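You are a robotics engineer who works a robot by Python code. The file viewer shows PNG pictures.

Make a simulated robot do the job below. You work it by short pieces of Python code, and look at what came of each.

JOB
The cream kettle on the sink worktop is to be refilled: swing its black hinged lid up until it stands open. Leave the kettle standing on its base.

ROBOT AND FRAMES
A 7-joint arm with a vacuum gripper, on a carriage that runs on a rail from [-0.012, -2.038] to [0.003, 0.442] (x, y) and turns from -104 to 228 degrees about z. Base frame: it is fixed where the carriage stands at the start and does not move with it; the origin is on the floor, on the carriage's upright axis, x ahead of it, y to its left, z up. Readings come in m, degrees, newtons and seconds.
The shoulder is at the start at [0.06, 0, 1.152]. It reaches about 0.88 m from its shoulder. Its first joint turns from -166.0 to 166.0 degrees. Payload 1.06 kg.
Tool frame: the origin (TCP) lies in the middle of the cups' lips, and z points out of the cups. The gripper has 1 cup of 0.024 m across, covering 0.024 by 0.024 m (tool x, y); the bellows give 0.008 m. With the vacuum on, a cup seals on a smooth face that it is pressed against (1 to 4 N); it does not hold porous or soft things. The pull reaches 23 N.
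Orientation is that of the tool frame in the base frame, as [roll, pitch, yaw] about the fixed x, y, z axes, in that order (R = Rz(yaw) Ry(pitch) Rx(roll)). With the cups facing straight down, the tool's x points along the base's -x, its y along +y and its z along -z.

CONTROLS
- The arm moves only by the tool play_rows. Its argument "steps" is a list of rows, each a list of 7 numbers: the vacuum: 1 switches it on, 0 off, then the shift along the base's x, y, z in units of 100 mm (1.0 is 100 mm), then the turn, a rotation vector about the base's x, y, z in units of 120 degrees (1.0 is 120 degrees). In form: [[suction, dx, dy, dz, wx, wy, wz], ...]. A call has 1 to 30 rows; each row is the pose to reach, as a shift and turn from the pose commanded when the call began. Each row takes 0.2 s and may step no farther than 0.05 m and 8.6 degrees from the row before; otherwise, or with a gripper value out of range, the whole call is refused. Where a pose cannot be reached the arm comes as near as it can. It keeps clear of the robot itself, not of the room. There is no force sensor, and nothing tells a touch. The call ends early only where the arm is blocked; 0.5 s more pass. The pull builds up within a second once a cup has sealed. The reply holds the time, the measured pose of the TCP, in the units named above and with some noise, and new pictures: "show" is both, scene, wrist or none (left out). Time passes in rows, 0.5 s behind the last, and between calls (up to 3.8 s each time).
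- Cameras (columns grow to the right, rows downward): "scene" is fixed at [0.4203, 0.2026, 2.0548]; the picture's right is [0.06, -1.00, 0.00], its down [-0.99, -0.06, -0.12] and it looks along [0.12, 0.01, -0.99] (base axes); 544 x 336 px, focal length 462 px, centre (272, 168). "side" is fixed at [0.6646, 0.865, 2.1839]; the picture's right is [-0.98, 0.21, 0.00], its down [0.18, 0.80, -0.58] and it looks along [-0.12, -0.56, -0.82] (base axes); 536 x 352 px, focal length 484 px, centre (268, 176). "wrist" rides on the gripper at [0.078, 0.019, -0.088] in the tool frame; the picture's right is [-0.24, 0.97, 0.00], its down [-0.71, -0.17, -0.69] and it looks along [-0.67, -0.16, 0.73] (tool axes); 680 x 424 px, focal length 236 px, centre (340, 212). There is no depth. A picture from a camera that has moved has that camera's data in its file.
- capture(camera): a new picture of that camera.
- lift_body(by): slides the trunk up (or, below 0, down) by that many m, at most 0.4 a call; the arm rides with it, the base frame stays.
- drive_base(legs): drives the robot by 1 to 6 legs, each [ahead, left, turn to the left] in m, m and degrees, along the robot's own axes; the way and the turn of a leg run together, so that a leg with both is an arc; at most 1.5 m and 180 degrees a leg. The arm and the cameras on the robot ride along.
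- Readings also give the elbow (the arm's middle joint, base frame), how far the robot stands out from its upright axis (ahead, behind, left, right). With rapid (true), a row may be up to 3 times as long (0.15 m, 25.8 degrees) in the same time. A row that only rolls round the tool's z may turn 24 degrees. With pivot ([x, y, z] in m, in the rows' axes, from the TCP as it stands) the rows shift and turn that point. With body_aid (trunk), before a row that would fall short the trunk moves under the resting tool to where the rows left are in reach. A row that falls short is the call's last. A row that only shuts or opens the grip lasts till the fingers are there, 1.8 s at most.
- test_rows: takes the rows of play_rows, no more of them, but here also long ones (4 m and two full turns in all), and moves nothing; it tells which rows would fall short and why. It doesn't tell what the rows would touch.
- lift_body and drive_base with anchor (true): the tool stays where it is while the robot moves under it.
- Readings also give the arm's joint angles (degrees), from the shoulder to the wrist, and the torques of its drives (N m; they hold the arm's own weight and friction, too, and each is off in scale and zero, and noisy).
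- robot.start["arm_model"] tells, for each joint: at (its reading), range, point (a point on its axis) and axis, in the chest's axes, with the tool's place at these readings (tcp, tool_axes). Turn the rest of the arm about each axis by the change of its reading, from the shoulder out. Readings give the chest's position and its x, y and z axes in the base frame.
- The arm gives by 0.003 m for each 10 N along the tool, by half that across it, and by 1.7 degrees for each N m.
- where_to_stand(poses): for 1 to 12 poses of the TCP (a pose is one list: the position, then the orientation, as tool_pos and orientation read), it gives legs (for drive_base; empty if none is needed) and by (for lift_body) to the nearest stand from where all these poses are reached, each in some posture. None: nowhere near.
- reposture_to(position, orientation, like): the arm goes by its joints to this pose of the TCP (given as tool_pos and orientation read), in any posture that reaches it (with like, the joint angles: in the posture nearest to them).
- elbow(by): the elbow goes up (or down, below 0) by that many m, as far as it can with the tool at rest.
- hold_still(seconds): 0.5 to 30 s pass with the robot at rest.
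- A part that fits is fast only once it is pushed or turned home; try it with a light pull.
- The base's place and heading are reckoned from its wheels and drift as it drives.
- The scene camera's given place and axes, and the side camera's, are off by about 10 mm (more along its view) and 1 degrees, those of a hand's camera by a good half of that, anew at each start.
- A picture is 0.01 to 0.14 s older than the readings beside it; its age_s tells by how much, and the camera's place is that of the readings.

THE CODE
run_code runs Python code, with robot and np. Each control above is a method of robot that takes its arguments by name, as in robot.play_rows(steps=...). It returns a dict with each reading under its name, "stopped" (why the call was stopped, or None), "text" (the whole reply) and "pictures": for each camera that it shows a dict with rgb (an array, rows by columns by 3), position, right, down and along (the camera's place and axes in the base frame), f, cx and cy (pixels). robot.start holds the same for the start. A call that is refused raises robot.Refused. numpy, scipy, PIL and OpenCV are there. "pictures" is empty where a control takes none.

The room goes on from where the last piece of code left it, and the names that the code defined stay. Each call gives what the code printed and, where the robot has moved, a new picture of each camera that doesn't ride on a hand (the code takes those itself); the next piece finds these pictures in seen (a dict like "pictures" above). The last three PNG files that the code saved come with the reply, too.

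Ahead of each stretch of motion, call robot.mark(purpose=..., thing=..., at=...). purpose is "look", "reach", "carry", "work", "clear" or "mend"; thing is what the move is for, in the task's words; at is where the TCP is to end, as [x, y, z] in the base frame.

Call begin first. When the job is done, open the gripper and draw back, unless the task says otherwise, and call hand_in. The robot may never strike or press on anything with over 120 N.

Request:
begin()

```text
The code runs in /workdir/runs/start0.
time: 0.0
tool_pos: [0.3428, -0.0549, 1.381]
orientation: [179.9, 0.0, 179.9]
joint angles: [21.9, -14.5, 8.1, 94.3, 2.1, 100.1, -13.6]
joint torques: [-0.18, -4.55, -0.47, -7.64, 0.0, 0.0, 0.06]
elbow: [0.0186, 0.0197, 1.48]
trunk travel left (down, up): [-0.559, 0.031]
robot x, y, heading: [-0.0001, 0.0005, 0.1]
stands out: [0.39, 0.223, 0.653, 2.248]
chest position: [-0.0004, 0.0003, 1.1505]
chest axes: [[1.0, 0.0, 0.0], [0.0, 1.0, 0.0], [0.0, 0.0, 1.0]]
at 0 s; pictures: scene, side
```

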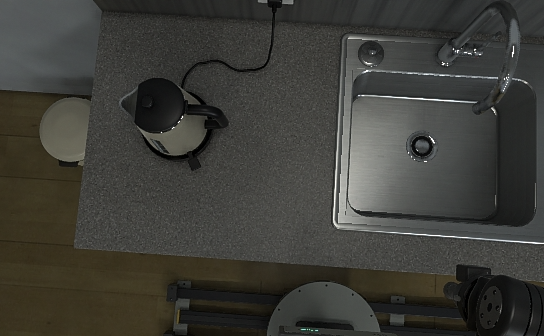

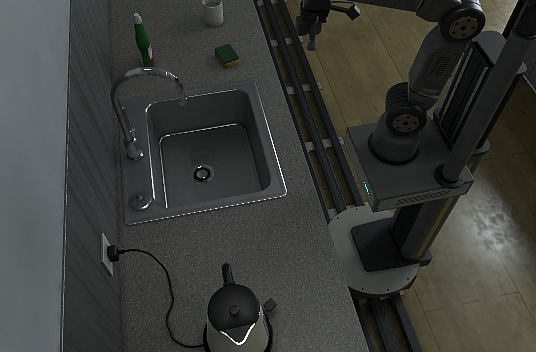

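```python
from PIL import Image
import cv2
print({k:(v if k not in('pictures',) else None) for k,v in robot.start.items()})
P=robot.start['pictures']
for k,v in P.items():
    print(k,{a:b for a,b in v.items() if a!='rgb'})
def crop(p,x0,y0,x1,y1,s,name,gamma=0.6):
    im=p['rgb'][y0:y1,x0:x1].astype(float)/255
    im=(im**gamma*255).astype(np.uint8)
    im=cv2.resize(im,None,fx=s,fy=s,interpolation=cv2.INTER_CUBIC)
    Image.fromarray(im).save(name)
crop(P['scene'],105,55,245,185,7,'a.png')
crop(P['side'],180,250,300,352,8,'b.png')
w=robot.capture(camera='wrist')
print(w['text'])
Image.fromarray(w['pictures']['wrist']['rgb']).save('c.png')
```

```text
{'stopped': None, 'text': 'time: 0.0\ntool_pos: [0.3428, -0.0549, 1.381]\norientation: [179.9, 0.0, 179.9]\njoint angles: [21.9, -14.5, 8.1, 94.3, 2.1, 100.1, -13.6]\njoint torques: [-0.18, -4.55, -0.47, -7.64, 0.0, 0.0, 0.06]\nelbow: [0.0186, 0.0197, 1.48]\ntrunk travel left (down, up): [-0.559, 0.031]\nrobot x, y, heading: [-0.0001, 0.0005, 0.1]\nstands out: [0.39, 0.223, 0.653, 2.248]\nchest position: [-0.0004, 0.0003, 1.1505]\nchest axes: [[1.0, 0.0, 0.0], [0.0, 1.0, 0.0], [0.0, 0.0, 1.0]]', 'time': 0.0, 'tool_pos': [0.3428, -0.0549, 1.381], 'orientation': [179.9, 0.0, 179.9], 'joint angles': [21.9, -14.5, 8.1, 94.3, 2.1, 100.1, -13.6], 'joint torques': [-0.18, -4.55, -0.47, -7.64, 0.0, 0.0, 0.06], 'elbow': [0.0186, 0.0197, 1.48], 'trunk travel left (down, up)': [-0.559, 0.031], 'robot x, y, heading': [-0.0001, 0.0005, 0.1], 'stands out': [0.39, 0.223, 0.653, 2.248], 'chest position': [-0.0004, 0.0003, 1.1505], 'chest axes': [[1.0, 0.0, 0.0], [0.0, 1.0, 0.0], [0.0, 0.0, 1.0]], 'pictures': None, 'arm_model': {'at': [21.87, -14.54, 8.12, 94.34, 2.07, 100.05, -13.64], 'range': [[-164.0, 164.0], [-84.0, 118.0], [-147.0, 147.0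], [2.0, 147.0], [-164.0, 164.0], [-115.0, 115.0], [-172.0, 172.0]], 'point': [[0.06, 0.0, -0.1637], [0.06, 0.0, 0.0], [0.0368, 0.0093, 0.0962], [0.0176, 0.0226, 0.3299], [0.1181, -0.0004, 0.3858], [0.3443, -0.0553, 0.427], [0.3443, -0.0553, 0.357]], 'axis': [[0.0, 0.0, -1.0], [0.3725, 0.928, 0.0], [-0.233, 0.0935, 0.968], [0.2418, 0.9697, -0.0355], [0.9569, -0.2323, 0.1745], [0.2359, 0.9718, 0.0], [0.0, 0.0, -1.0]], 'slides': [False, False, False, False, False, False, False], 'tcp': [0.3443, -0.0553, 0.229], 'tool_axes': [[-1.0, 0.0, 0.0], [0.0, 1.0, 0.0], [0.0, 0.0, -1.0]]}}
scene {'position': array([0.4203, 0.2026, 2.0548]), 'right': array([ 0.0582, -0.9983,  0.    ]), 'down': array([-0.9905, -0.0578, -0.125 ]), 'along': array([ 0.1248,  0.0073, -0.9922]), 'f': 461.6, 'cx': 272.0, 'cy': 168.0, 'age_s': 0.054}
wrist {'position': array([ 0.2656, -0.0355,  1.4689]), 'right': array([ 2.340e-01,  9.723e-01, -3.000e-04]), 'down': array([ 0.708 , -0.1702,  0.6854]), 'along': array([ 0.6664, -0.1606, -0.7282]), 'f': 235.8, 'cx': 340.0, 'cy': 212.0, 'age_s': 0.044}
side {'position': array([0.6646, 0.865 , 2.1839]), 'right': array([-0.9767,  0.2147,  0.    ]), 'down': array([ 0.1752,  0.7969, -0.5782]), 'along': array([-0.1241, -0.5647, -0.8159]), 'f': 483.6, 'cx': 268.0, 'cy': 176.0, 'age_s': 0.036}
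taken
at 0 s; pictures: a.png, b.png, c.png
```

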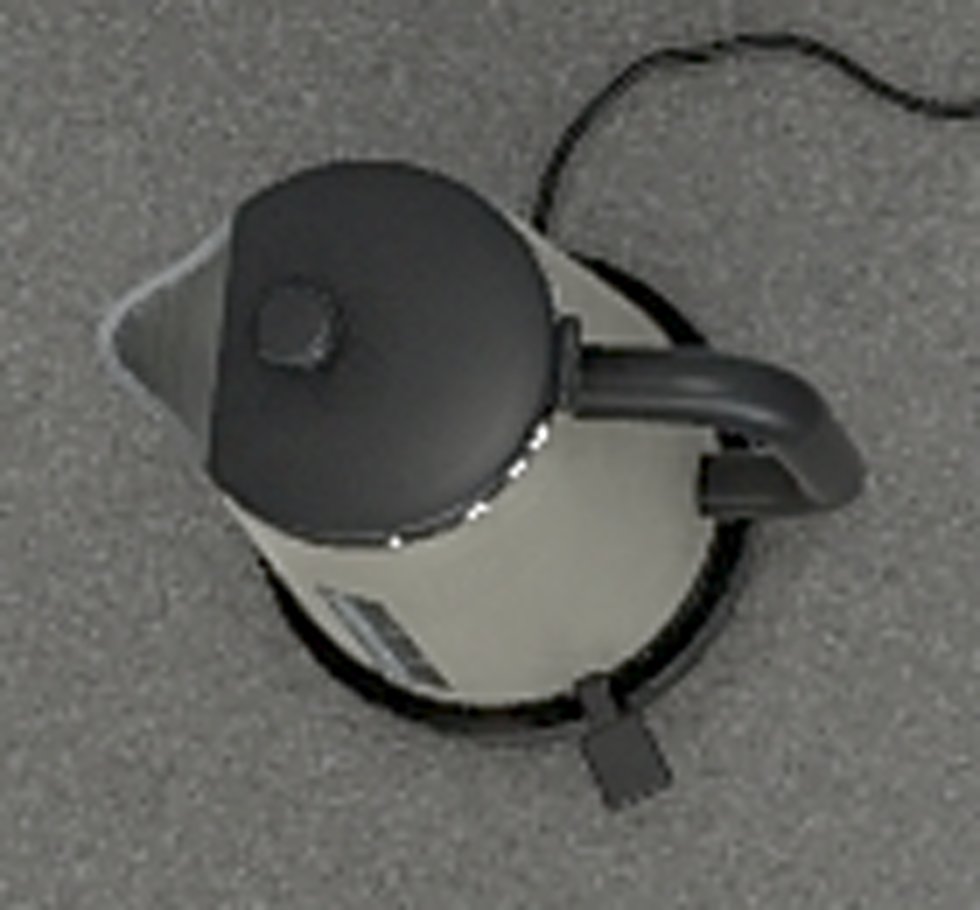

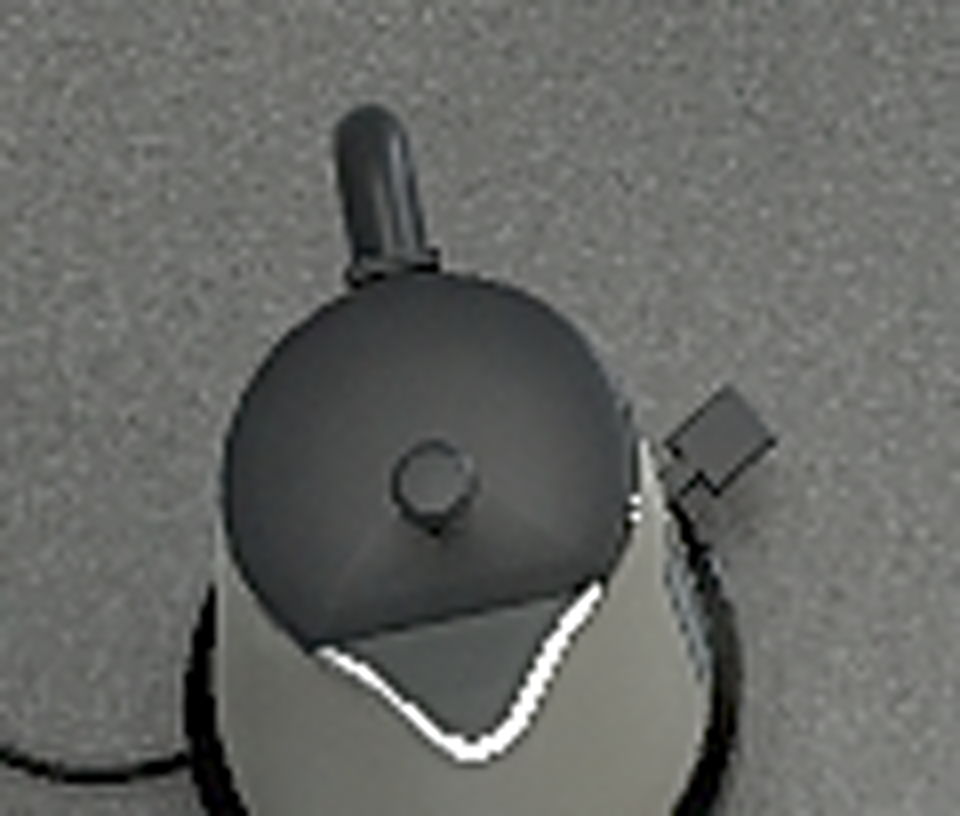

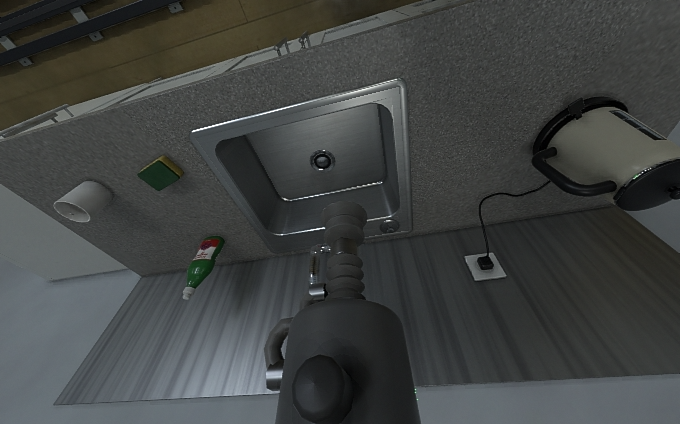

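```python
W0=w['pictures']['wrist']
def ray(p,u,v):
    d=p['along']+p['right']*(u-p['cx'])/p['f']+p['down']*(v-p['cy'])/p['f']
    return np.array(p['position']),d/np.linalg.norm(d)
def tri(rs):
    A=np.zeros((3,3));b=np.zeros(3)
    for o,d in rs:
        M=np.eye(3)-np.outer(d,d);A+=M;b+=M@o
    x=np.linalg.solve(A,b)
    return x,[round(float(np.linalg.norm(np.cross(x-o,d))),4) for o,d in rs]
def proj(p,X):
    d=np.array(X)-p['position'];z=d@p['along']
    return np.array([p['cx']+p['f']*(d@p['right'])/z,p['cy']+p['f']*(d@p['down'])/z])
sc=lambda u,v:ray(P['scene'],105+u/7,55+v/7)
sd=lambda u,v:ray(P['side'],180+u/8,250+v/8)
F={'knob':((295,325),(433,480)),'spout':((103,335),(475,760)),'cornerFar':((236,213),(312,648)),'cornerNear':((210,468),(600,587)),
'hingeFar':((570,318),(349,272)),'hingeNear':((567,415),(438,257)),'sw1':((618,808),(776,440)),'sw2':((672,780),(730,386))}
for k,(a,b) in F.items(): print(k,*tri([sc(*a),sd(*b)]))
print('drain',tri([ray(P['scene'],422.5,146.5),ray(P['side'],202.5,173.5),ray(W0,322,161)]))
print('plugknob',tri([ray(P['scene'],371.5,52),ray(P['side'],141.5,200),ray(W0,389.5,227)]))
crop(W0,520,80,680,230,6,'c.png')
crop(P['scene'],105,55,245,185,7,'a.png',0.4)
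```

```text
knob [0.6585701  0.47541913 1.1265293 ] [0.0019, 0.0019]
spout [0.6608794  0.5437328  1.09234254] [0.0018, 0.0018]
cornerFar [0.69995344 0.50508067 1.0976956 ] [0.0019, 0.0019]
cornerNear [0.61886633 0.50549708 1.09895836] [0.0031, 0.0031]
hingeFar [0.67159376 0.39943488 1.10328516] [0.0018, 0.0018]
hingeNear [0.6439613  0.39862794 1.09786457] [0.0007, 0.0007]
sw1 [0.5429094  0.40767202 0.91335127] [0.0037, 0.0037]
sw2 [0.55391692 0.38812975 0.9190414 ] [0.0031, 0.0031]
drain (array([ 0.67745283, -0.2079901 ,  0.73415083]), [0.0118, 0.0054, 0.0073])
plugknob (array([ 0.8767388 , -0.01505958,  0.91641768]), [0.0112, 0.0065, 0.0061])
at 0 s; pictures: c.png, a.png
```

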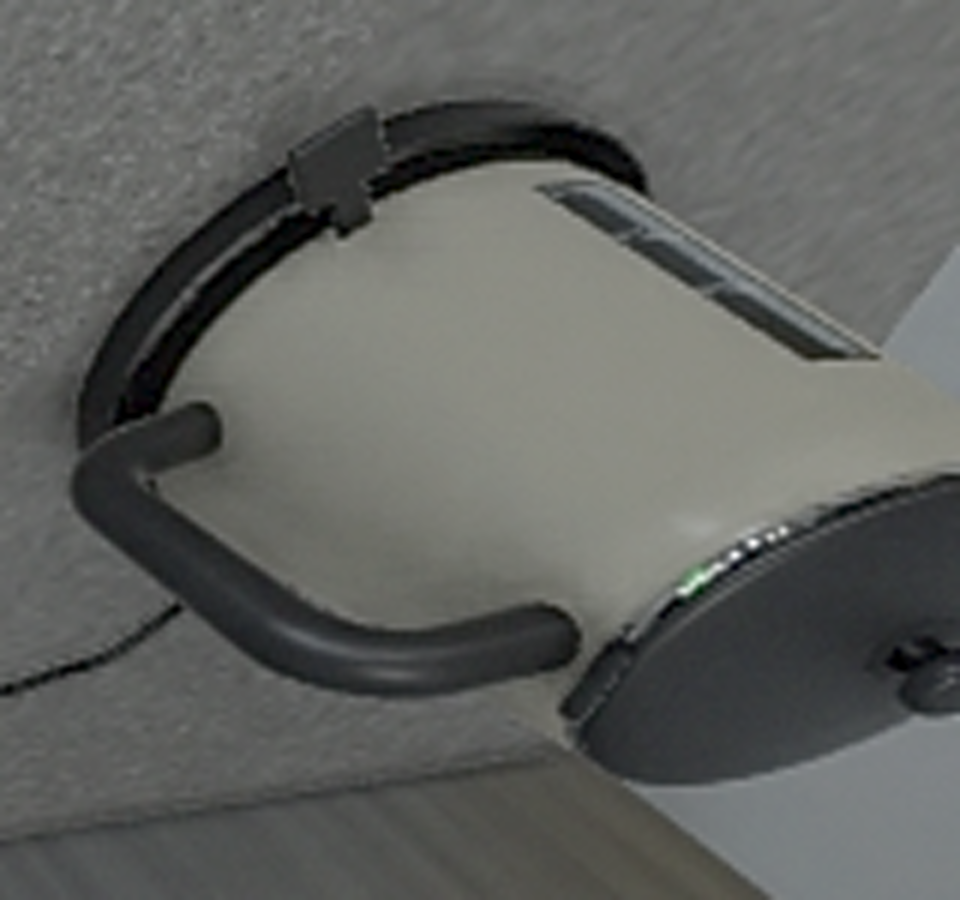

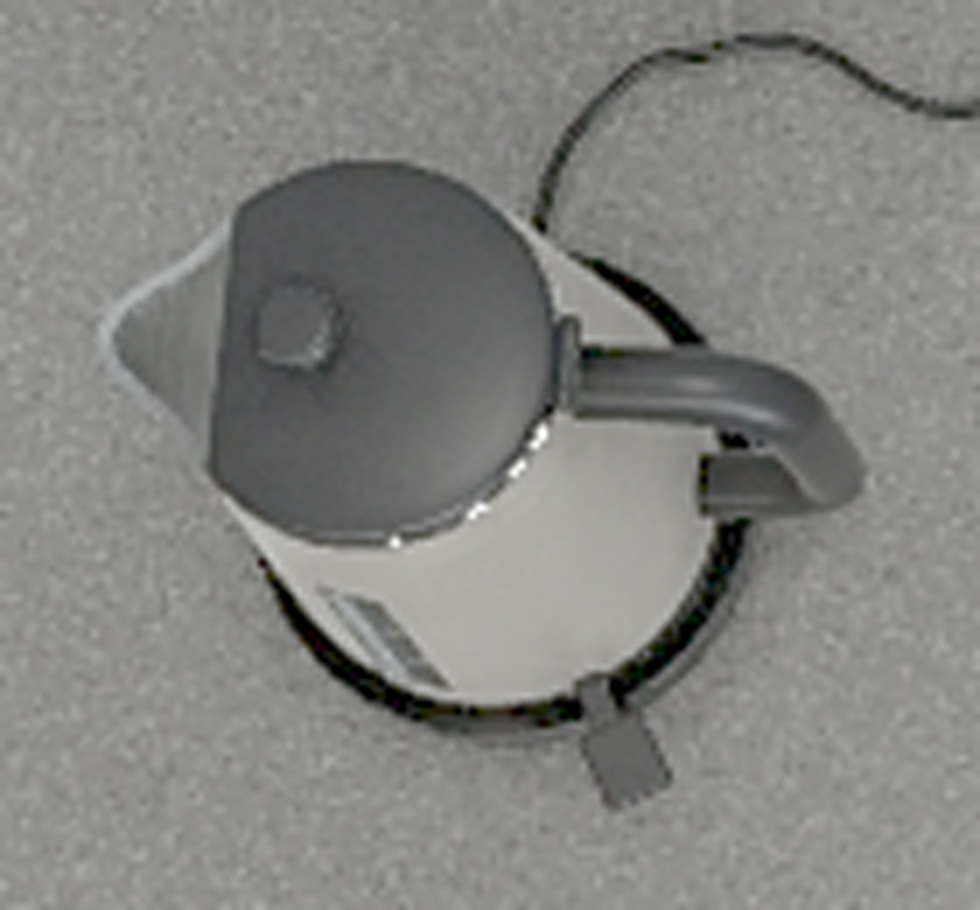

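```python
from scipy.spatial.transform import Rotation as Rot
from scipy.optimize import least_squares
AM=robot.start['arm_model']
def fk(q,chest=np.array([0,0,1.1505])):
    R=np.eye(3);t=np.zeros(3);pts=[]
    for i in range(7):
        p=np.array(AM['point'][i]);a=np.array(AM['axis'][i]);a=a/np.linalg.norm(a)
        pts.append(R@p+t+chest)
        Ri=Rot.from_rotvec(a*np.radians(q[i]-AM['at'][i])).as_matrix()
        t=R@(p-Ri@p)+t;R=R@Ri
    return R@np.array(AM['tcp'])+t+chest,R@np.array(AM['tool_axes']).T,pts
lo=np.array(AM['range'])[:,0];hi=np.array(AM['range'])[:,1]
def ik(p,R,q0,chest):
    def f(q):
        pp,RR,_=fk(q,chest)
        return np.r_[(pp-p)*1000,Rot.from_matrix(RR@R.T).as_rotvec()*300,(q-q0)*0.01]
    s=least_squares(f,np.clip(q0,lo+.1,hi-.1),bounds=(lo,hi));return s.x,np.linalg.norm(s.fun[:6])
R0=np.diag([-1.,1,-1])
H=np.array([0.658,0.399,1.10]);C=np.array([0.626,0.475,1.108])
def arc(a):
    Rx=Rot.from_rotvec([np.radians(a),0,0]).as_matrix()
    return H+Rx@(C-H),Rx@R0
np.set_printoptions(precision=4,suppress=True,linewidth=150)
for yb in (0.22,0.28,0.34):
    ch=np.array([0,yb,1.1505]);q=np.array(AM['at'])
    print('yb',yb)
    q,e=ik(C+[0,0,0.1],R0,q,ch);print('hover',q.round(0),round(e,1))
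    for a in range(0,121,10):
        q,e=ik(*arc(a),q,ch)
        if a%30==0 or a==110:print(a,q.round(0),round(e,1),fk(q,ch)[2][3].round(2))
poses=[list(arc(a)[0])+list(Rot.from_matrix(arc(a)[1]).as_euler('xyz',degrees=True)) for a in (0,30,60,90,110)]+[list(C+[0,0,.1])+[180,0,180]]
print(robot.where_to_stand(poses=[[float(x) for x in p] for p in poses]))
```

```text
yb 0.22
hover [-22.  50.   6.  34.  -5.  96.  26.] 0.0
0 [-21.  49.   6.  53.  -5.  78.  26.] 0.0 [0.31 0.32 1.34]
30 [-3. 41. 19. 67. 18. 66. 10.] 0.0 [0.3  0.24 1.38]
60 [ 17.  43.  34.  76.  42.  64. -12.] 0.0 [0.3  0.17 1.37]
90 [ 30.  55.  45.  80.  60.  71. -30.] 0.0 [0.32 0.1  1.32]
110 [ 34.  67.  50.  79.  66.  79. -38.] 0.0 [0.34 0.07 1.26]
120 [ 35.  73.  52.  78.  69.  84. -41.] 0.0 [0.34 0.06 1.23]
yb 0.28
hover [-16.  43.   8.  48.  -5.  90.  21.] 0.0
0 [-15.  44.   8.  63.  -5.  74.  22.] 0.0 [0.3  0.35 1.37]
30 [ 4. 39. 20. 71. 19. 67.  5.] 0.0 [0.29 0.28 1.39]
60 [ 23.  43.  33.  77.  42.  69. -15.] 0.0 [0.3  0.2  1.37]
90 [ 34.  55.  42.  78.  58.  78. -29.] 0.0 [0.31 0.14 1.32]
110 [ 38.  66.  47.  77.  65.  85. -36.] 0.0 [0.32 0.11 1.26]
120 [ 39.  72.  49.  76.  68.  90. -38.] 0.0 [0.33 0.1  1.23]
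yb 0.34
hover [-9. 38.  8. 55. -5. 87. 16.] 0.0
0 [-9. 40.  8. 69. -5. 72. 17.] 0.0 [0.3  0.38 1.38]
30 [10. 38. 20. 73. 19. 69. -1.] 0.0 [0.29 0.31 1.39]
60 [ 27.  43.  31.  75.  41.  75. -17.] 0.0 [0.29 0.24 1.37]
90 [ 38.  56.  39.  75.  56.  85. -28.] 0.0 [0.3  0.18 1.31]
110 [ 41.  67.  44.  73.  64.  92. -32.] 0.0 [0.31 0.15 1.26]
120 [ 42.  72.  47.  72.  67.  96. -33.] 0.0 [0.32 0.14 1.23]
{'stopped': None, 'text': 'legs: [[0.0018, 0.2941, 0.0]]\nby: 0.0', 'legs': [[0.0018, 0.2941, 0.0]], 'by': 0.0, 'pictures': {}}
at 0 s; pictures: scene, side
```

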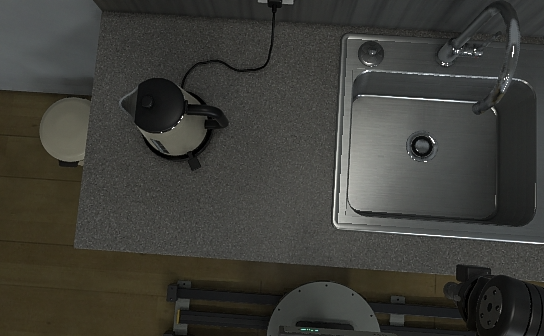

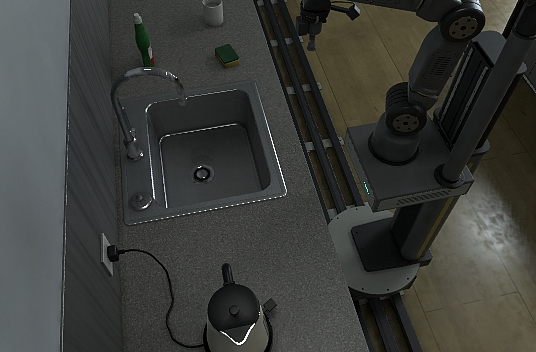

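```python
robot.mark(purpose='reach',thing='black hinged lid of the cream kettle',at=[0.345,0.239,1.381])
r=robot.drive_base(legs=[[0.0018,0.2941,0.0]])
print(r['text'])
w=robot.capture(camera='wrist');W1=w['pictures']['wrist']
Image.fromarray(W1['rgb']).save('c.png')
print({a:b for a,b in W1.items() if a!='rgb'})
u,v=proj(W1,[0.659,0.46,1.08]).astype(int);print(u,v)
crop(W1,u-80,v-70,u+80,v+60,6,'a.png',0.5)
```

```text
time: 2.2
tool_pos: [0.3457, 0.2329, 1.3811]
orientation: [179.9, 0.0, 179.8]
joint angles: [21.9, -14.5, 8.1, 94.3, 2.1, 100.1, -13.6]
joint torques: [-0.03, -4.38, -0.56, -7.56, -0.04, 0.04, 0.07]
elbow: [0.0215, 0.3098, 1.4821]
trunk travel left (down, up): [-0.559, 0.031]
robot x, y, heading: [-0.0005, 0.2866, -0.1]
stands out: [0.39, 0.223, 0.364, 2.537]
chest position: [0.0029, 0.2897, 1.152]
chest axes: [[1.0, -0.0016, 0.0], [0.0016, 1.0, -0.0001], [0.0, 0.0001, 1.0]]
{'position': array([0.2665, 0.2539, 1.4675]), 'right': array([0.236 , 0.9718, 0.0007]), 'down': array([ 0.7073, -0.1723,  0.6857]), 'along': array([ 0.6664, -0.1613, -0.728 ]), 'f': 235.8, 'cx': 340.0, 'cy': 212.0, 'age_s': 0.032}
475 201
at 2 s; pictures: scene, side, c.png, a.png
```

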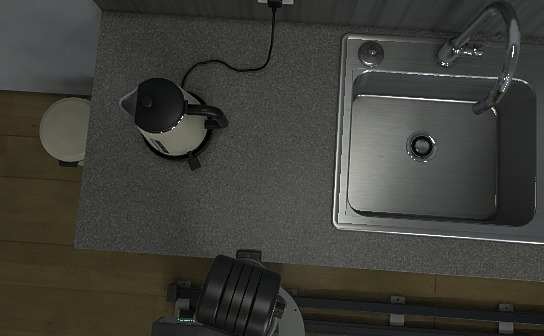

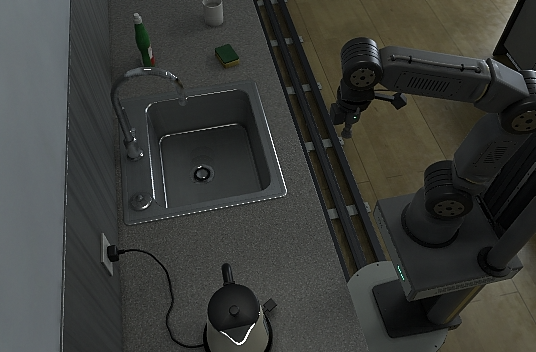

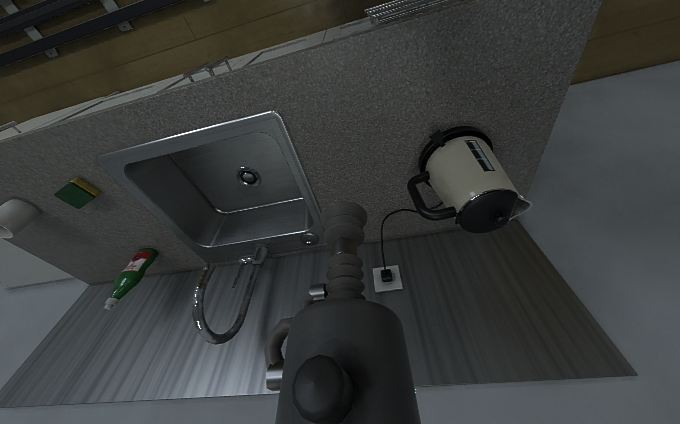

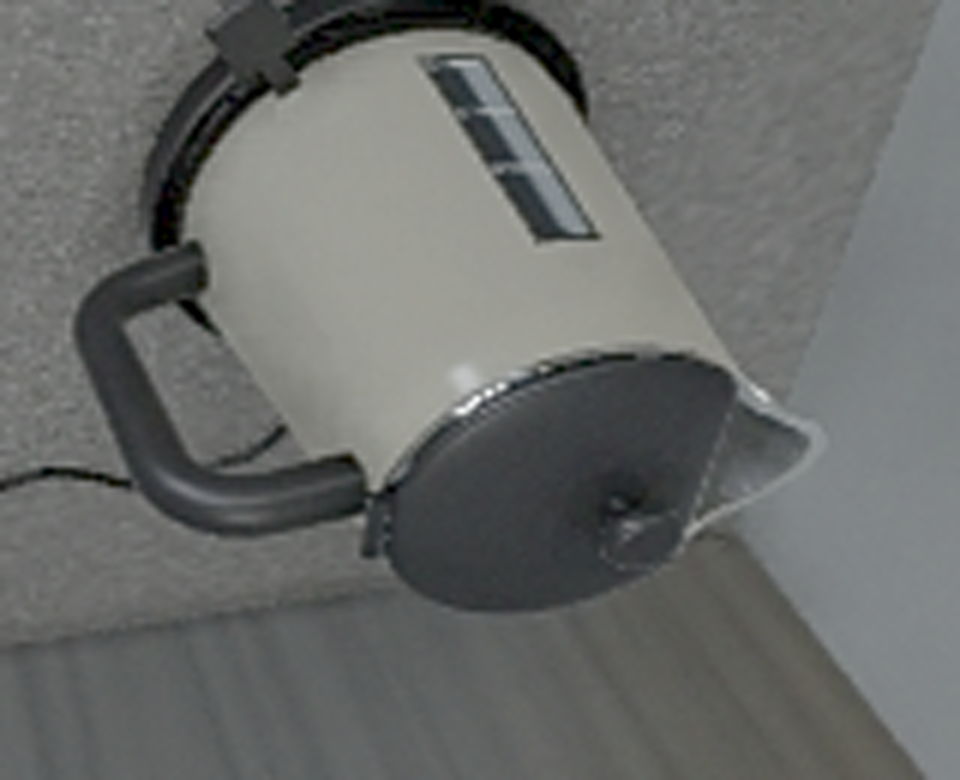

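```python
def pose(r): return np.array(r['tool_pos']),Rot.from_euler('xyz',r['orientation'],degrees=True).as_matrix()
def line(dp,rv,n,s,ease=True):
    rows=[]
    for i in range(1,n+1):
        t=i/n
        if ease: t=0.5*t+0.5*(3*t*t-2*t**3)
        rows.append([s]+[float(x) for x in np.array(dp)*t*10]+[float(x) for x in np.array(rv)*t/120])
    return rows
p,R=pose(r)
tgt=np.array([0.575,0.43,1.195])
rows=line(tgt-p,[0,0,0],10,0)
print(robot.test_rows(steps=rows)['text'])
robot.mark(purpose='reach',thing='black hinged lid of the cream kettle',at=[float(x) for x in tgt])
r=robot.play_rows(steps=rows,show='wrist');print(r['text'])
r2=robot.capture(camera='wrist');W2=r2['pictures']['wrist']
print({a:b for a,b in W2.items() if a!='rgb'})
Image.fromarray(W2['rgb']).save('c.png')
u,v=proj(W2,[0.659,0.455,1.10]).astype(int);print(u,v)
crop(W2,u-110,v-90,u+130,v+90,5,'a.png',0.5)
```

```text
every row is in reach
time: 4.7
tool_pos: [0.5755, 0.4306, 1.1969]
orientation: [179.9, 0.0, 179.8]
joint angles: [-0.1, 28.9, 23.1, 74.3, -11.1, 79.1, 22.8]
joint torques: [-0.28, -16.33, 1.27, -8.01, -0.05, -0.07, 0.11]
elbow: [0.251, 0.3053, 1.424]
joints allow a turn about the tool's z of: [160.0, -220.0]
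trunk travel left (down, up): [-0.559, 0.031]
robot x, y, heading: [-0.0005, 0.2871, -0.1]
stands out: [0.623, 0.223, 0.363, 2.538]
chest position: [0.0026, 0.29, 1.1521]
chest axes: [[1.0, -0.0017, 0.0003], [0.0017, 1.0, 0.0001], [-0.0003, -0.0001, 1.0]]
{'position': array([0.4973, 0.4506, 1.2857]), 'right': array([ 0.2369,  0.9716, -0.0001]), 'down': array([ 0.7088, -0.1727,  0.684 ]), 'along': array([ 0.6644, -0.1621, -0.7295]), 'f': 235.8, 'cx': 340.0, 'cy': 212.0, 'age_s': 0.048}
381 199
at 5 s; pictures: scene, side, c.png, a.png
```

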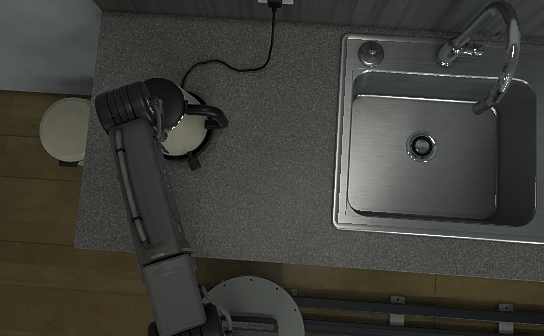

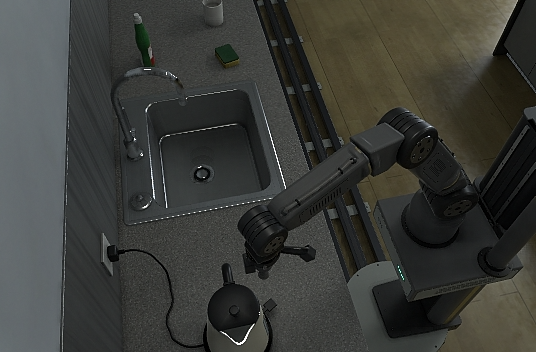

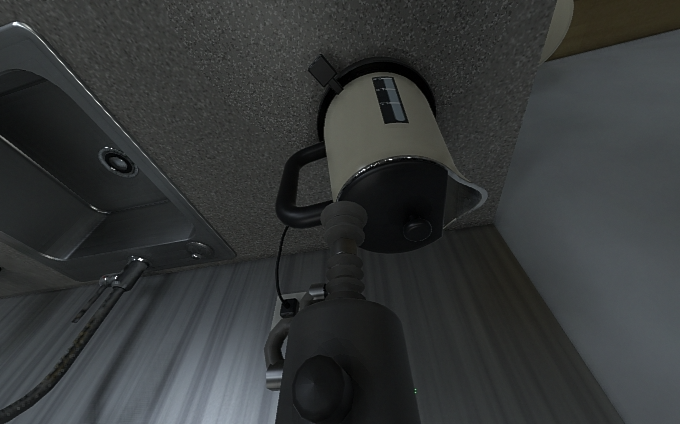

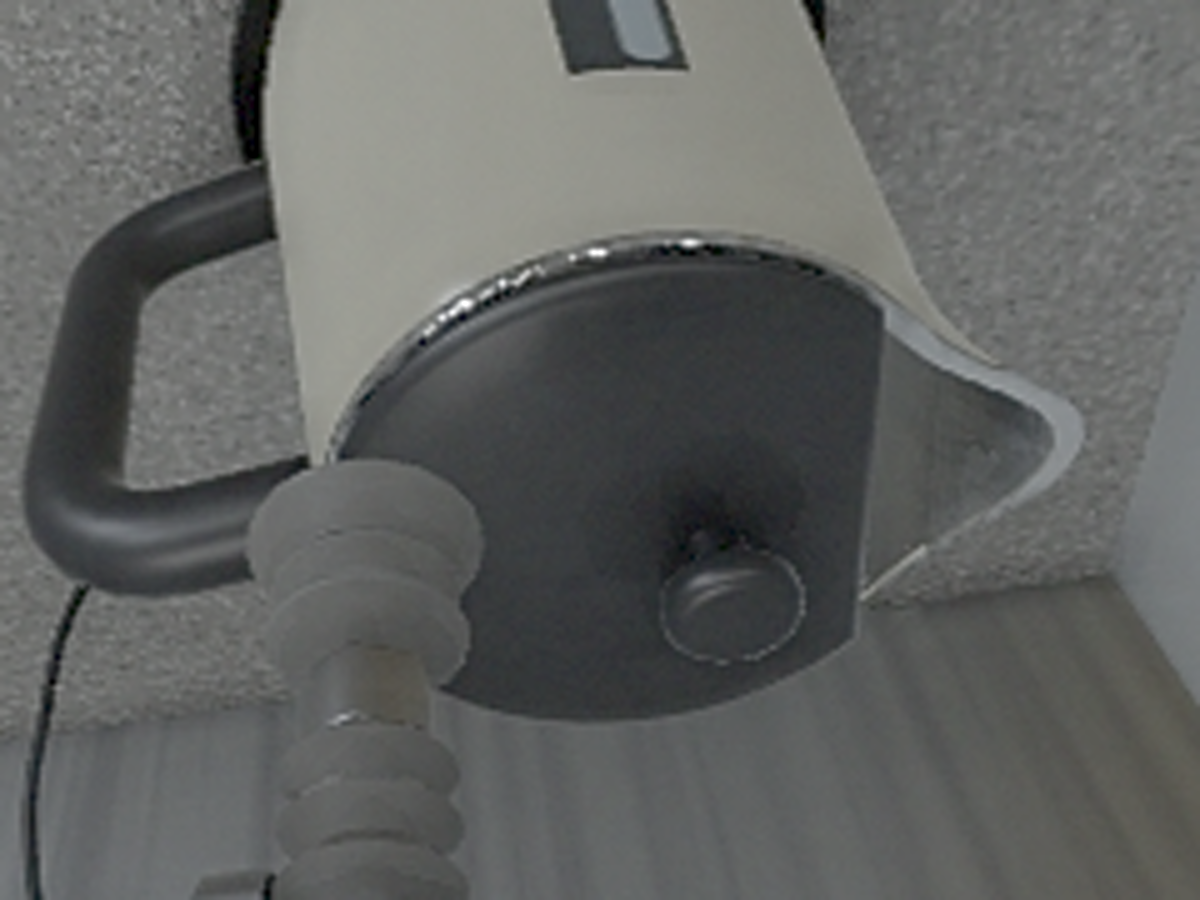

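```python
def avg(cam,n=8):
    ims=[];ps=[]
    for i in range(n):
        c=robot.capture(camera=cam)['pictures'][cam];ims.append(c['rgb'].astype(float));ps.append(c)
    o=dict(ps[0]);o['rgb']=np.mean(ims,0)
    for k in('position','right','down','along'):o[k]=np.mean([x[k] for x in ps],0)
    return o
W2=avg('wrist');S2=avg('side')
print({a:b for a,b in W2.items() if a!='rgb'})
def crop2(p,x0,y0,x1,y1,s,name,lo_=0,hi_=120,g=0.7):
    im=np.clip((p['rgb'][y0:y1,x0:x1].astype(float)-lo_)/(hi_-lo_),0,1)
    im=cv2.resize((im**g*255).astype(np.uint8),None,fx=s,fy=s,interpolation=cv2.INTER_CUBIC)
    Image.fromarray(im).save(name)
crop2(W2,310,145,500,265,6,'a.png',0,80)
crop2(W2,300,185,390,315,8,'b.png',10,90)
crop2(S2,190,200,330,352,7,'c.png',0,140)
```

```text
{'position': array([0.4973, 0.4506, 1.2857]), 'right': array([ 0.2369,  0.9716, -0.0001]), 'down': array([ 0.7088, -0.1727,  0.684 ]), 'along': array([ 0.6644, -0.1621, -0.7295]), 'f': 235.8, 'cx': 340.0, 'cy': 212.0, 'age_s': 0.048}
at 5 s; pictures: a.png, b.png, c.png
```

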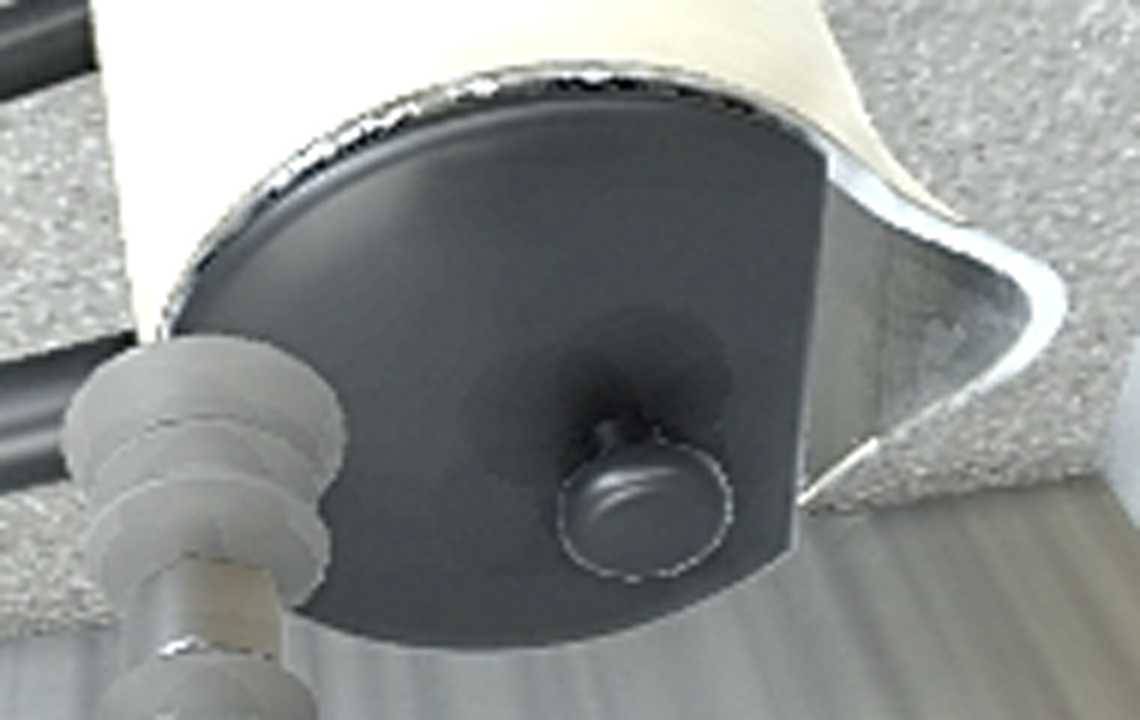

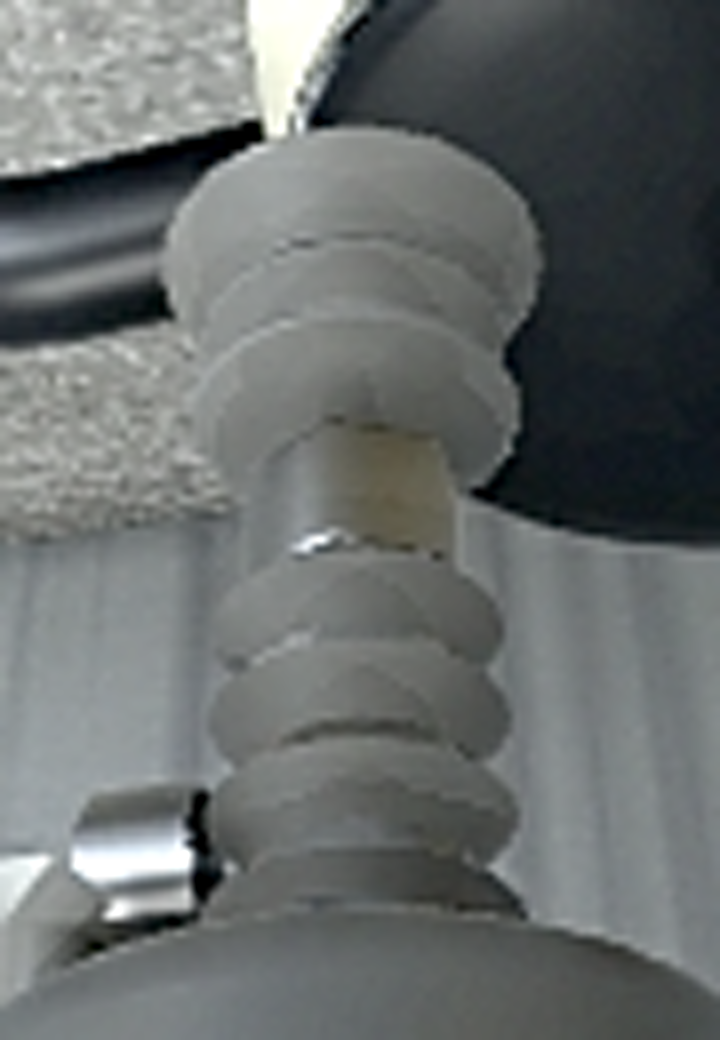

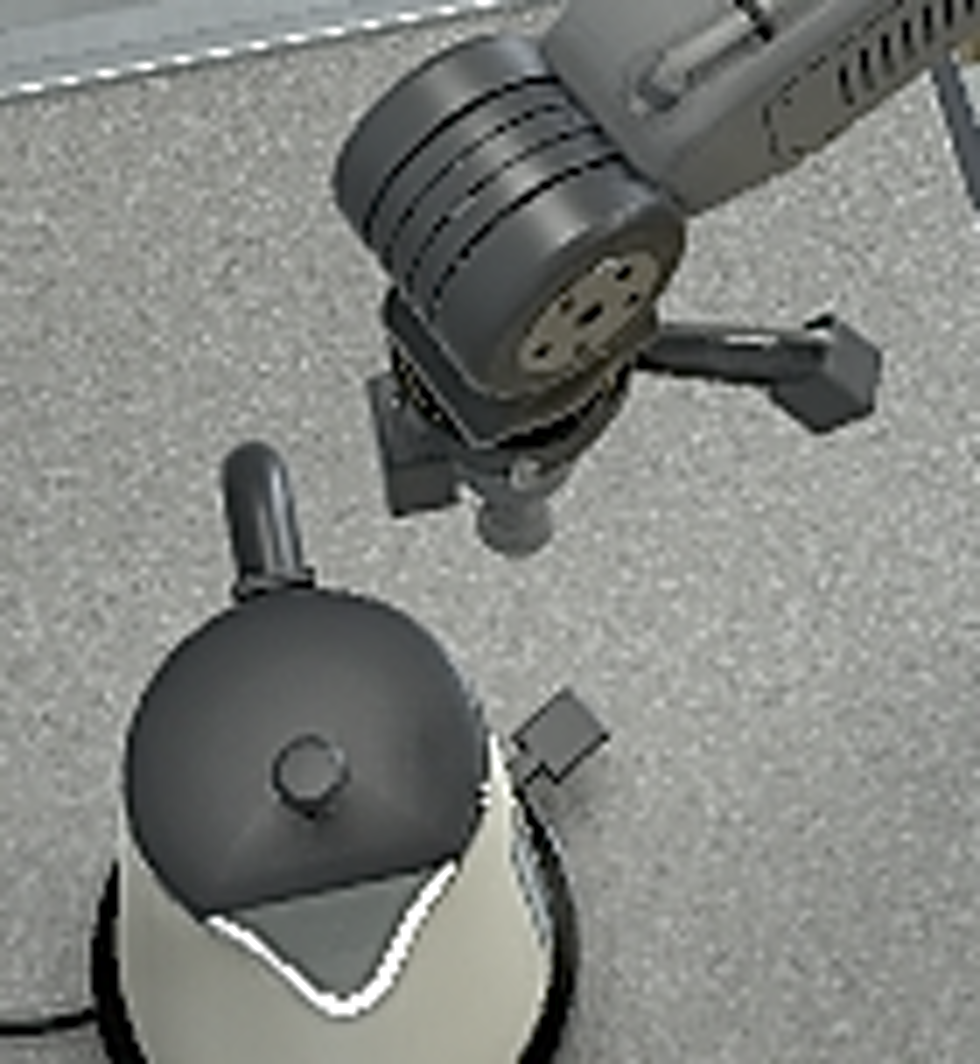

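```python
cams={'S':(P['scene'],0),'D':(P['side'],1),'W0':(W0,2),'W1':(W1,2),'W2':(W2,2)}
cS=lambda u,v:(105+u/7,55+v/7);cD=lambda u,v:(180+u/8,250+v/8)
c0=lambda u,v:(520+u/6,80+v/6);c1=lambda u,v:(395+u/6,131+v/6);c2=lambda u,v:(310+u/6,145+v/6)
obs={
'knob':{'S':cS(297,326),'D':cD(433,482),'W1':c1(638,540),'W2':c2(645,510)},
'spout':{'S':cS(100,335),'D':cD(475,762),'W1':c1(826,436),'W2':c2(1068,298)},
'cF':{'S':cS(236,213),'D':cD(312,648),'W1':c1(682,550),'W2':c2(795,548)},
'cN':{'S':cS(210,468),'D':cD(600,587),'W1':c1(735,380),'W2':c2(826,155)},
'hF':{'S':cS(570,318),'D':cD(349,272),'W1':c1(369,554),'W0':c0(570,712)},
'hN':{'S':cS(567,415),'D':cD(438,257),'W1':c1(378,499),'W0':c0(620,652)},
'sw1':{'S':cS(618,808),'D':cD(776,440),'W0':c0(372,108),'W2':(322,54)},
'sw2':{'S':cS(672,780),'D':cD(730,386),'W0':c0(290,153),'W2':(307,70)},
'drain':{'S':(422.5,146.5),'D':(202.5,173.5),'W0':(322,161),'W1':(248.5,177),'W2':(118,162.5)},
'pk':{'S':(371.5,52),'D':(141.5,200),'W0':(389.5,227),'W1':(309.5,239),'W2':(199,249.5)},
}
lidedge={'W2':[c2(*x) for x in [(310,616),(400,640),(500,650),(600,638),(700,600),(190,295),(260,212),(360,148),(480,108),(600,97),(720,107)]],
'S':[cS(*x) for x in [(300,172),(370,160),(450,180),(520,240),(552,310),(530,440),(460,510),(370,543),(280,528)]],
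'D':[cD(*x) for x in [(222,470),(250,375),(310,305),(480,278),(570,330),(625,410),(632,500),(250,585)]],
'W1':[c1(*x) for x in [(385,545),(420,592),(500,612),(600,595),(410,470),(500,400),(600,362),(680,355)]]}
lip=[(300+u/8,185+v/8) for u,v in [(162,265),(200,185),(270,138),(350,126),(440,143),(510,195),(542,265),(525,320),(175,310)]]
p2,R2=pose(r2)
def adj(p,e):
    B=np.stack([p['right'],p['down'],p['along']],1);U,_,Vt=np.linalg.svd(B);B=U@Vt
    B2=B@Rot.from_rotvec(e[3:]).as_matrix()
    o=dict(p);o['position']=p['position']+B@e[:3];o['right'],o['down'],o['along']=B2.T;return o
def onplane(p,u,v,p0,n):
    o,d=ray(p,u,v);return o+d*((np.array(p0)-o)@n)/(d@n)
names=list(obs)
X0=np.concatenate([tri([ray(cams[c][0],*uv) for c,uv in obs[k].items()])[0] for k in names])
# nominal tool pose that belongs to W2
B=np.stack([W2['right'],W2['down'],W2['along']],1)
ez=np.array([0,0,1.])
def res(x):
    E=x[:18].reshape(3,6);X=x[18:-4].reshape(-1,3);L=x[-4:]
    C_={k:adj(p,E[i]) for k,(p,i) in cams.items()}
    out=[]
    for k,Xi in zip(names,X):
        for c,uv in obs[k].items(): out+=list((proj(C_[c],Xi)-uv)/(1.0 if k not in('drain','pk') else 1.5))
    for c,l in lidedge.items():
        for uv in l:
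            q=onplane(C_[c],*uv,[0,0,L[2]],ez);out.append((np.linalg.norm(q[:2]-L[:2])-L[3])/0.0015)
    for uv in lip:
        q=onplane(C_['W2'],*uv,p2,R2[:,2]);out.append((np.linalg.norm(q-p2)-0.012)/0.0007)
    out+=list((proj(C_['D'],p2)-np.array([263.4,273.9]))/1.0)
    for i,(a,b) in enumerate([(0.008,0.8),(0.008,0.8),(0.004,0.5)]):
        out+=list(E[i,:3]/a)+list(E[i,3:]/np.radians(b))
    return np.array(out)
s=least_squares(res,np.r_[np.zeros(18),X0,0.659,0.46,1.1,0.058],x_scale=0.01,loss='soft_l1')
E=s.x[:18].reshape(3,6);print(E[:,:3]*1000,np.degrees(E[:,3:]))
cov=np.linalg.inv(s.jac.T@s.jac);sg=np.sqrt(np.diag(cov))
for i,k in enumerate(names):print(k,s.x[18+3*i:21+3*i],sg[18+3*i:21+3*i])
print('lid',s.x[-4:],sg[-4:]);print(s.fun.round(1))
```

```text
Traceback (most recent call last):
  File "code7", line 22, in <module>
    p2,R2=pose(r2)
          ~~~~^^^^
  File "code5", line 2, in pose
    def pose(r): return np.array(r['tool_pos']),Rot.from_euler('xyz',r['orientation'],degrees=True).as_matrix()
                                 ~^^^^^^^^^^^^
KeyError: 'tool_pos'
at 5 s; pictures: none, as the robot has not moved
```

```python
p2,R2=pose(r)
def adj(p,e):
    B=np.stack([p['right'],p['down'],p['along']],1);U,_,Vt=np.linalg.svd(B);B=U@Vt
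    B2=B@Rot.from_rotvec(e[3:]).as_matrix()
    o=dict(p);o['position']=p['position']+B@e[:3];o['right'],o['down'],o['along']=B2.T;return o
def onplane(p,u,v,p0,n):
    o,d=ray(p,u,v);return o+d*((np.array(p0)-o)@n)/(d@n)
for Wx,px in ((W0,robot.start),(W2,r)):
    pp,RR=pose(px);print(RR.T@(Wx['position']-pp))
p2=W2['position']-R2@np.array([0.078,0.019,-0.088]);print(p2,r['tool_pos'])
p2=(p2+np.array(r['tool_pos']))/2
names=list(obs)
X0=np.concatenate([tri([ray(cams[c][0],*uv) for c,uv in obs[k].items()])[0] for k in names])
ez=np.array([0,0,1.])
def res(x):
    E=x[:18].reshape(3,6);X=x[18:-4].reshape(-1,3);L=x[-4:]
    C_={k:adj(p,E[i]) for k,(p,i) in cams.items()}
    out=[]
    for k,Xi in zip(names,X):
        for c,uv in obs[k].items(): out+=list((proj(C_[c],Xi)-uv)/(1.0 if k not in('drain','pk') else 1.5))
    for c,l in lidedge.items():
        for uv in l:
            q=onplane(C_[c],*uv,[0,0,L[2]],ez);out.append((np.linalg.norm(q[:2]-L[:2])-L[3])/0.0015)
    for uv in lip:
        q=onplane(C_['W2'],*uv,p2,R2[:,2]);out.append((np.linalg.norm(q-p2)-0.012)/0.0007)
    out+=list((proj(C_['D'],p2)-np.array([263.4,273.9]))/1.0)
    for i,(a,b) in enumerate([(0.008,0.8),(0.008,0.8),(0.004,0.5)]):
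        out+=list(E[i,:3]/a)+list(E[i,3:]/np.radians(b))
    return np.array(out)
s=least_squares(res,np.r_[np.zeros(18),X0,0.659,0.46,1.1,0.058],x_scale=0.01,loss='soft_l1')
E=s.x[:18].reshape(3,6);print(E[:,:3]*1000,np.degrees(E[:,3:]))
cov=np.linalg.inv(s.jac.T@s.jac);sg=np.sqrt(np.diag(cov))
for i,k in enumerate(names):print(k,s.x[18+3*i:21+3*i],sg[18+3*i:21+3*i])
print('lid',s.x[-4:],sg[-4:]);print(s.fun.round(1))
```

```text
[ 0.0772  0.0194 -0.0879]
[ 0.0783  0.0199 -0.0888]
[0.5752 0.4315 1.1977] [0.5755, 0.4306, 1.1969]
[[ 2.4709  0.7681 -3.3368]
 [ 6.5892 -3.1536  0.5999]
 [-1.9205 -6.4523 -0.6047]] [[ 0.1319 -0.6001 -0.1531]
 [ 0.136  -0.2935  0.0387]
 [-0.5877 -0.2638  0.1678]]
knob [0.6558 0.4779 1.1453] [0.0025 0.0009 0.0025]
spout [0.6568 0.547  1.116 ] [0.0024 0.0013 0.0028]
cF [0.6954 0.5071 1.1246] [0.0027 0.0013 0.0029]
cN [0.6165 0.5078 1.1218] [0.0024 0.0011 0.003 ]
hF [0.6695 0.4028 1.1226] [0.0024 0.0017 0.0027]
hN [0.6422 0.4027 1.1227] [0.0024 0.0017 0.0027]
sw1 [0.5439 0.4133 0.9433] [0.002  0.0017 0.0036]
sw2 [0.5549 0.3913 0.9453] [0.0021 0.0016 0.0035]
drain [ 0.6778 -0.2055  0.7393] [0.0043 0.0052 0.0068]
pk [ 0.8771 -0.0156  0.9167] [0.0047 0.0038 0.0057]
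lid [0.6557 0.4657 1.1237 0.0587] [0.0019 0.001  0.0021 0.0005]
[ 0.2  0.3 -0.3  0.1  0.3 -0.4 -0.1  0.2 -0.4  0.4  0.3  0.3 -0.6  0.8  0.  -0.1 -0.4 -0.1 -0.1 -0.8 -0.9  1.3  0.5 -0.7 -0.4  0.6 -0.8 -0.1 -0.2
  0.5  0.  -0.2  0.6  0.  -0.6  0.3 -0.4 -0.1  0.6 -0.2 -0.1 -1.1 -0.2 -0.2 -0.7  0.1  0.4 -1.2 -0.8 -0.1 -1.   0.3  0.1 -0.9 -0.6  0.2  0.7 -0.2
 -1.1 -0.2  0.3 -0.1  0.1 -0.3 -0.1 -0.3  0.2  0.2  0.  -0.2 -0.6 -0.1  0.   0.2 -0.1  0.8 -0.3  0.1 -0.2 -0.5 -0.3  0.2  0.3  0.8  0.1 -0.   0.8
  1.  -0.1  0.5  0.6  0.4  0.1 -0.4 -0.2 -0.3 -0.1 -0.3 -0.5 -0.1 -0.1 -0.5 -0.  -0.4 -0.4  0.2  1.4 -0.2 -1.3 -0.5 -0.3 -0.3 -0.2 -0.7 -0.1  0.3
  0.3  0.1  1.   1.7  0.1 -0.2  0.4  0.2  0.  -0.4  0.2  0.4  0.   1.4  0.   0.3  0.1 -0.4  0.2 -0.8 -0.2  0.8 -0.4  0.1  0.2 -0.4  0.  -0.5 -1.6
 -0.2 -1.2 -0.5  0.3]
at 5 s; pictures: none, as the robot has not moved
```

```python
Wc=adj(W2,E[2])
for z in (1.124,1.128,1.132,1.136): print(z,onplane(Wc,*c2(612,415),[0,0,z],ez))
p,R=pose(r)
tgt=np.array([0.622,0.476,1.158])
rows=line(tgt-p,[0,0,0],4,0)
robot.mark(purpose='reach',thing='black hinged lid of the cream kettle',at=[float(x) for x in tgt])
r=robot.play_rows(steps=rows);print(r['text'])
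r3=r
W3=avg('wrist',3);S3=avg('side',3)
print({a:b for a,b in W3.items() if a!='rgb'})
crop2(W3,210,110,490,310,4,'a.png',0,80)
Image.fromarray(W3['rgb'].astype(np.uint8)).save('b.png')
crop2(S3,180,220,320,352,7,'c.png',0,140)
```

```text
1.124 [0.6572 0.4778 1.124 ]
1.128 [0.653 0.477 1.128]
1.132 [0.6488 0.4763 1.132 ]
1.136 [0.6446 0.4756 1.136 ]
time: 6.1
tool_pos: [0.6219, 0.4756, 1.1571]
orientation: [179.9, 0.0, 179.8]
joint angles: [-6.8, 41.7, 21.7, 60.4, -14.4, 80.4, 25.9]
joint torques: [0.24, -21.15, 1.31, -7.39, 0.01, -0.04, 0.0]
elbow: [0.3069, 0.3294, 1.3769]
joints allow a turn about the tool's z of: [160.0, -210.0]
trunk travel left (down, up): [-0.559, 0.031]
robot x, y, heading: [-0.0005, 0.2871, -0.1]
stands out: [0.671, 0.223, 0.363, 2.538]
chest position: [0.0029, 0.2901, 1.152]
chest axes: [[1.0, -0.0016, -0.0001], [0.0016, 1.0, 0.0], [0.0001, 0.0, 1.0]]
{'position': array([0.5442, 0.4949, 1.2439]), 'right': array([ 0.2371,  0.9714, -0.0001]), 'down': array([ 0.7072, -0.1725,  0.6855]), 'along': array([ 0.666 , -0.1627, -0.728 ]), 'f': 235.8, 'cx': 340.0, 'cy': 212.0, 'age_s': 0.034}
at 6 s; pictures: scene, side, a.png, b.png, c.png
```

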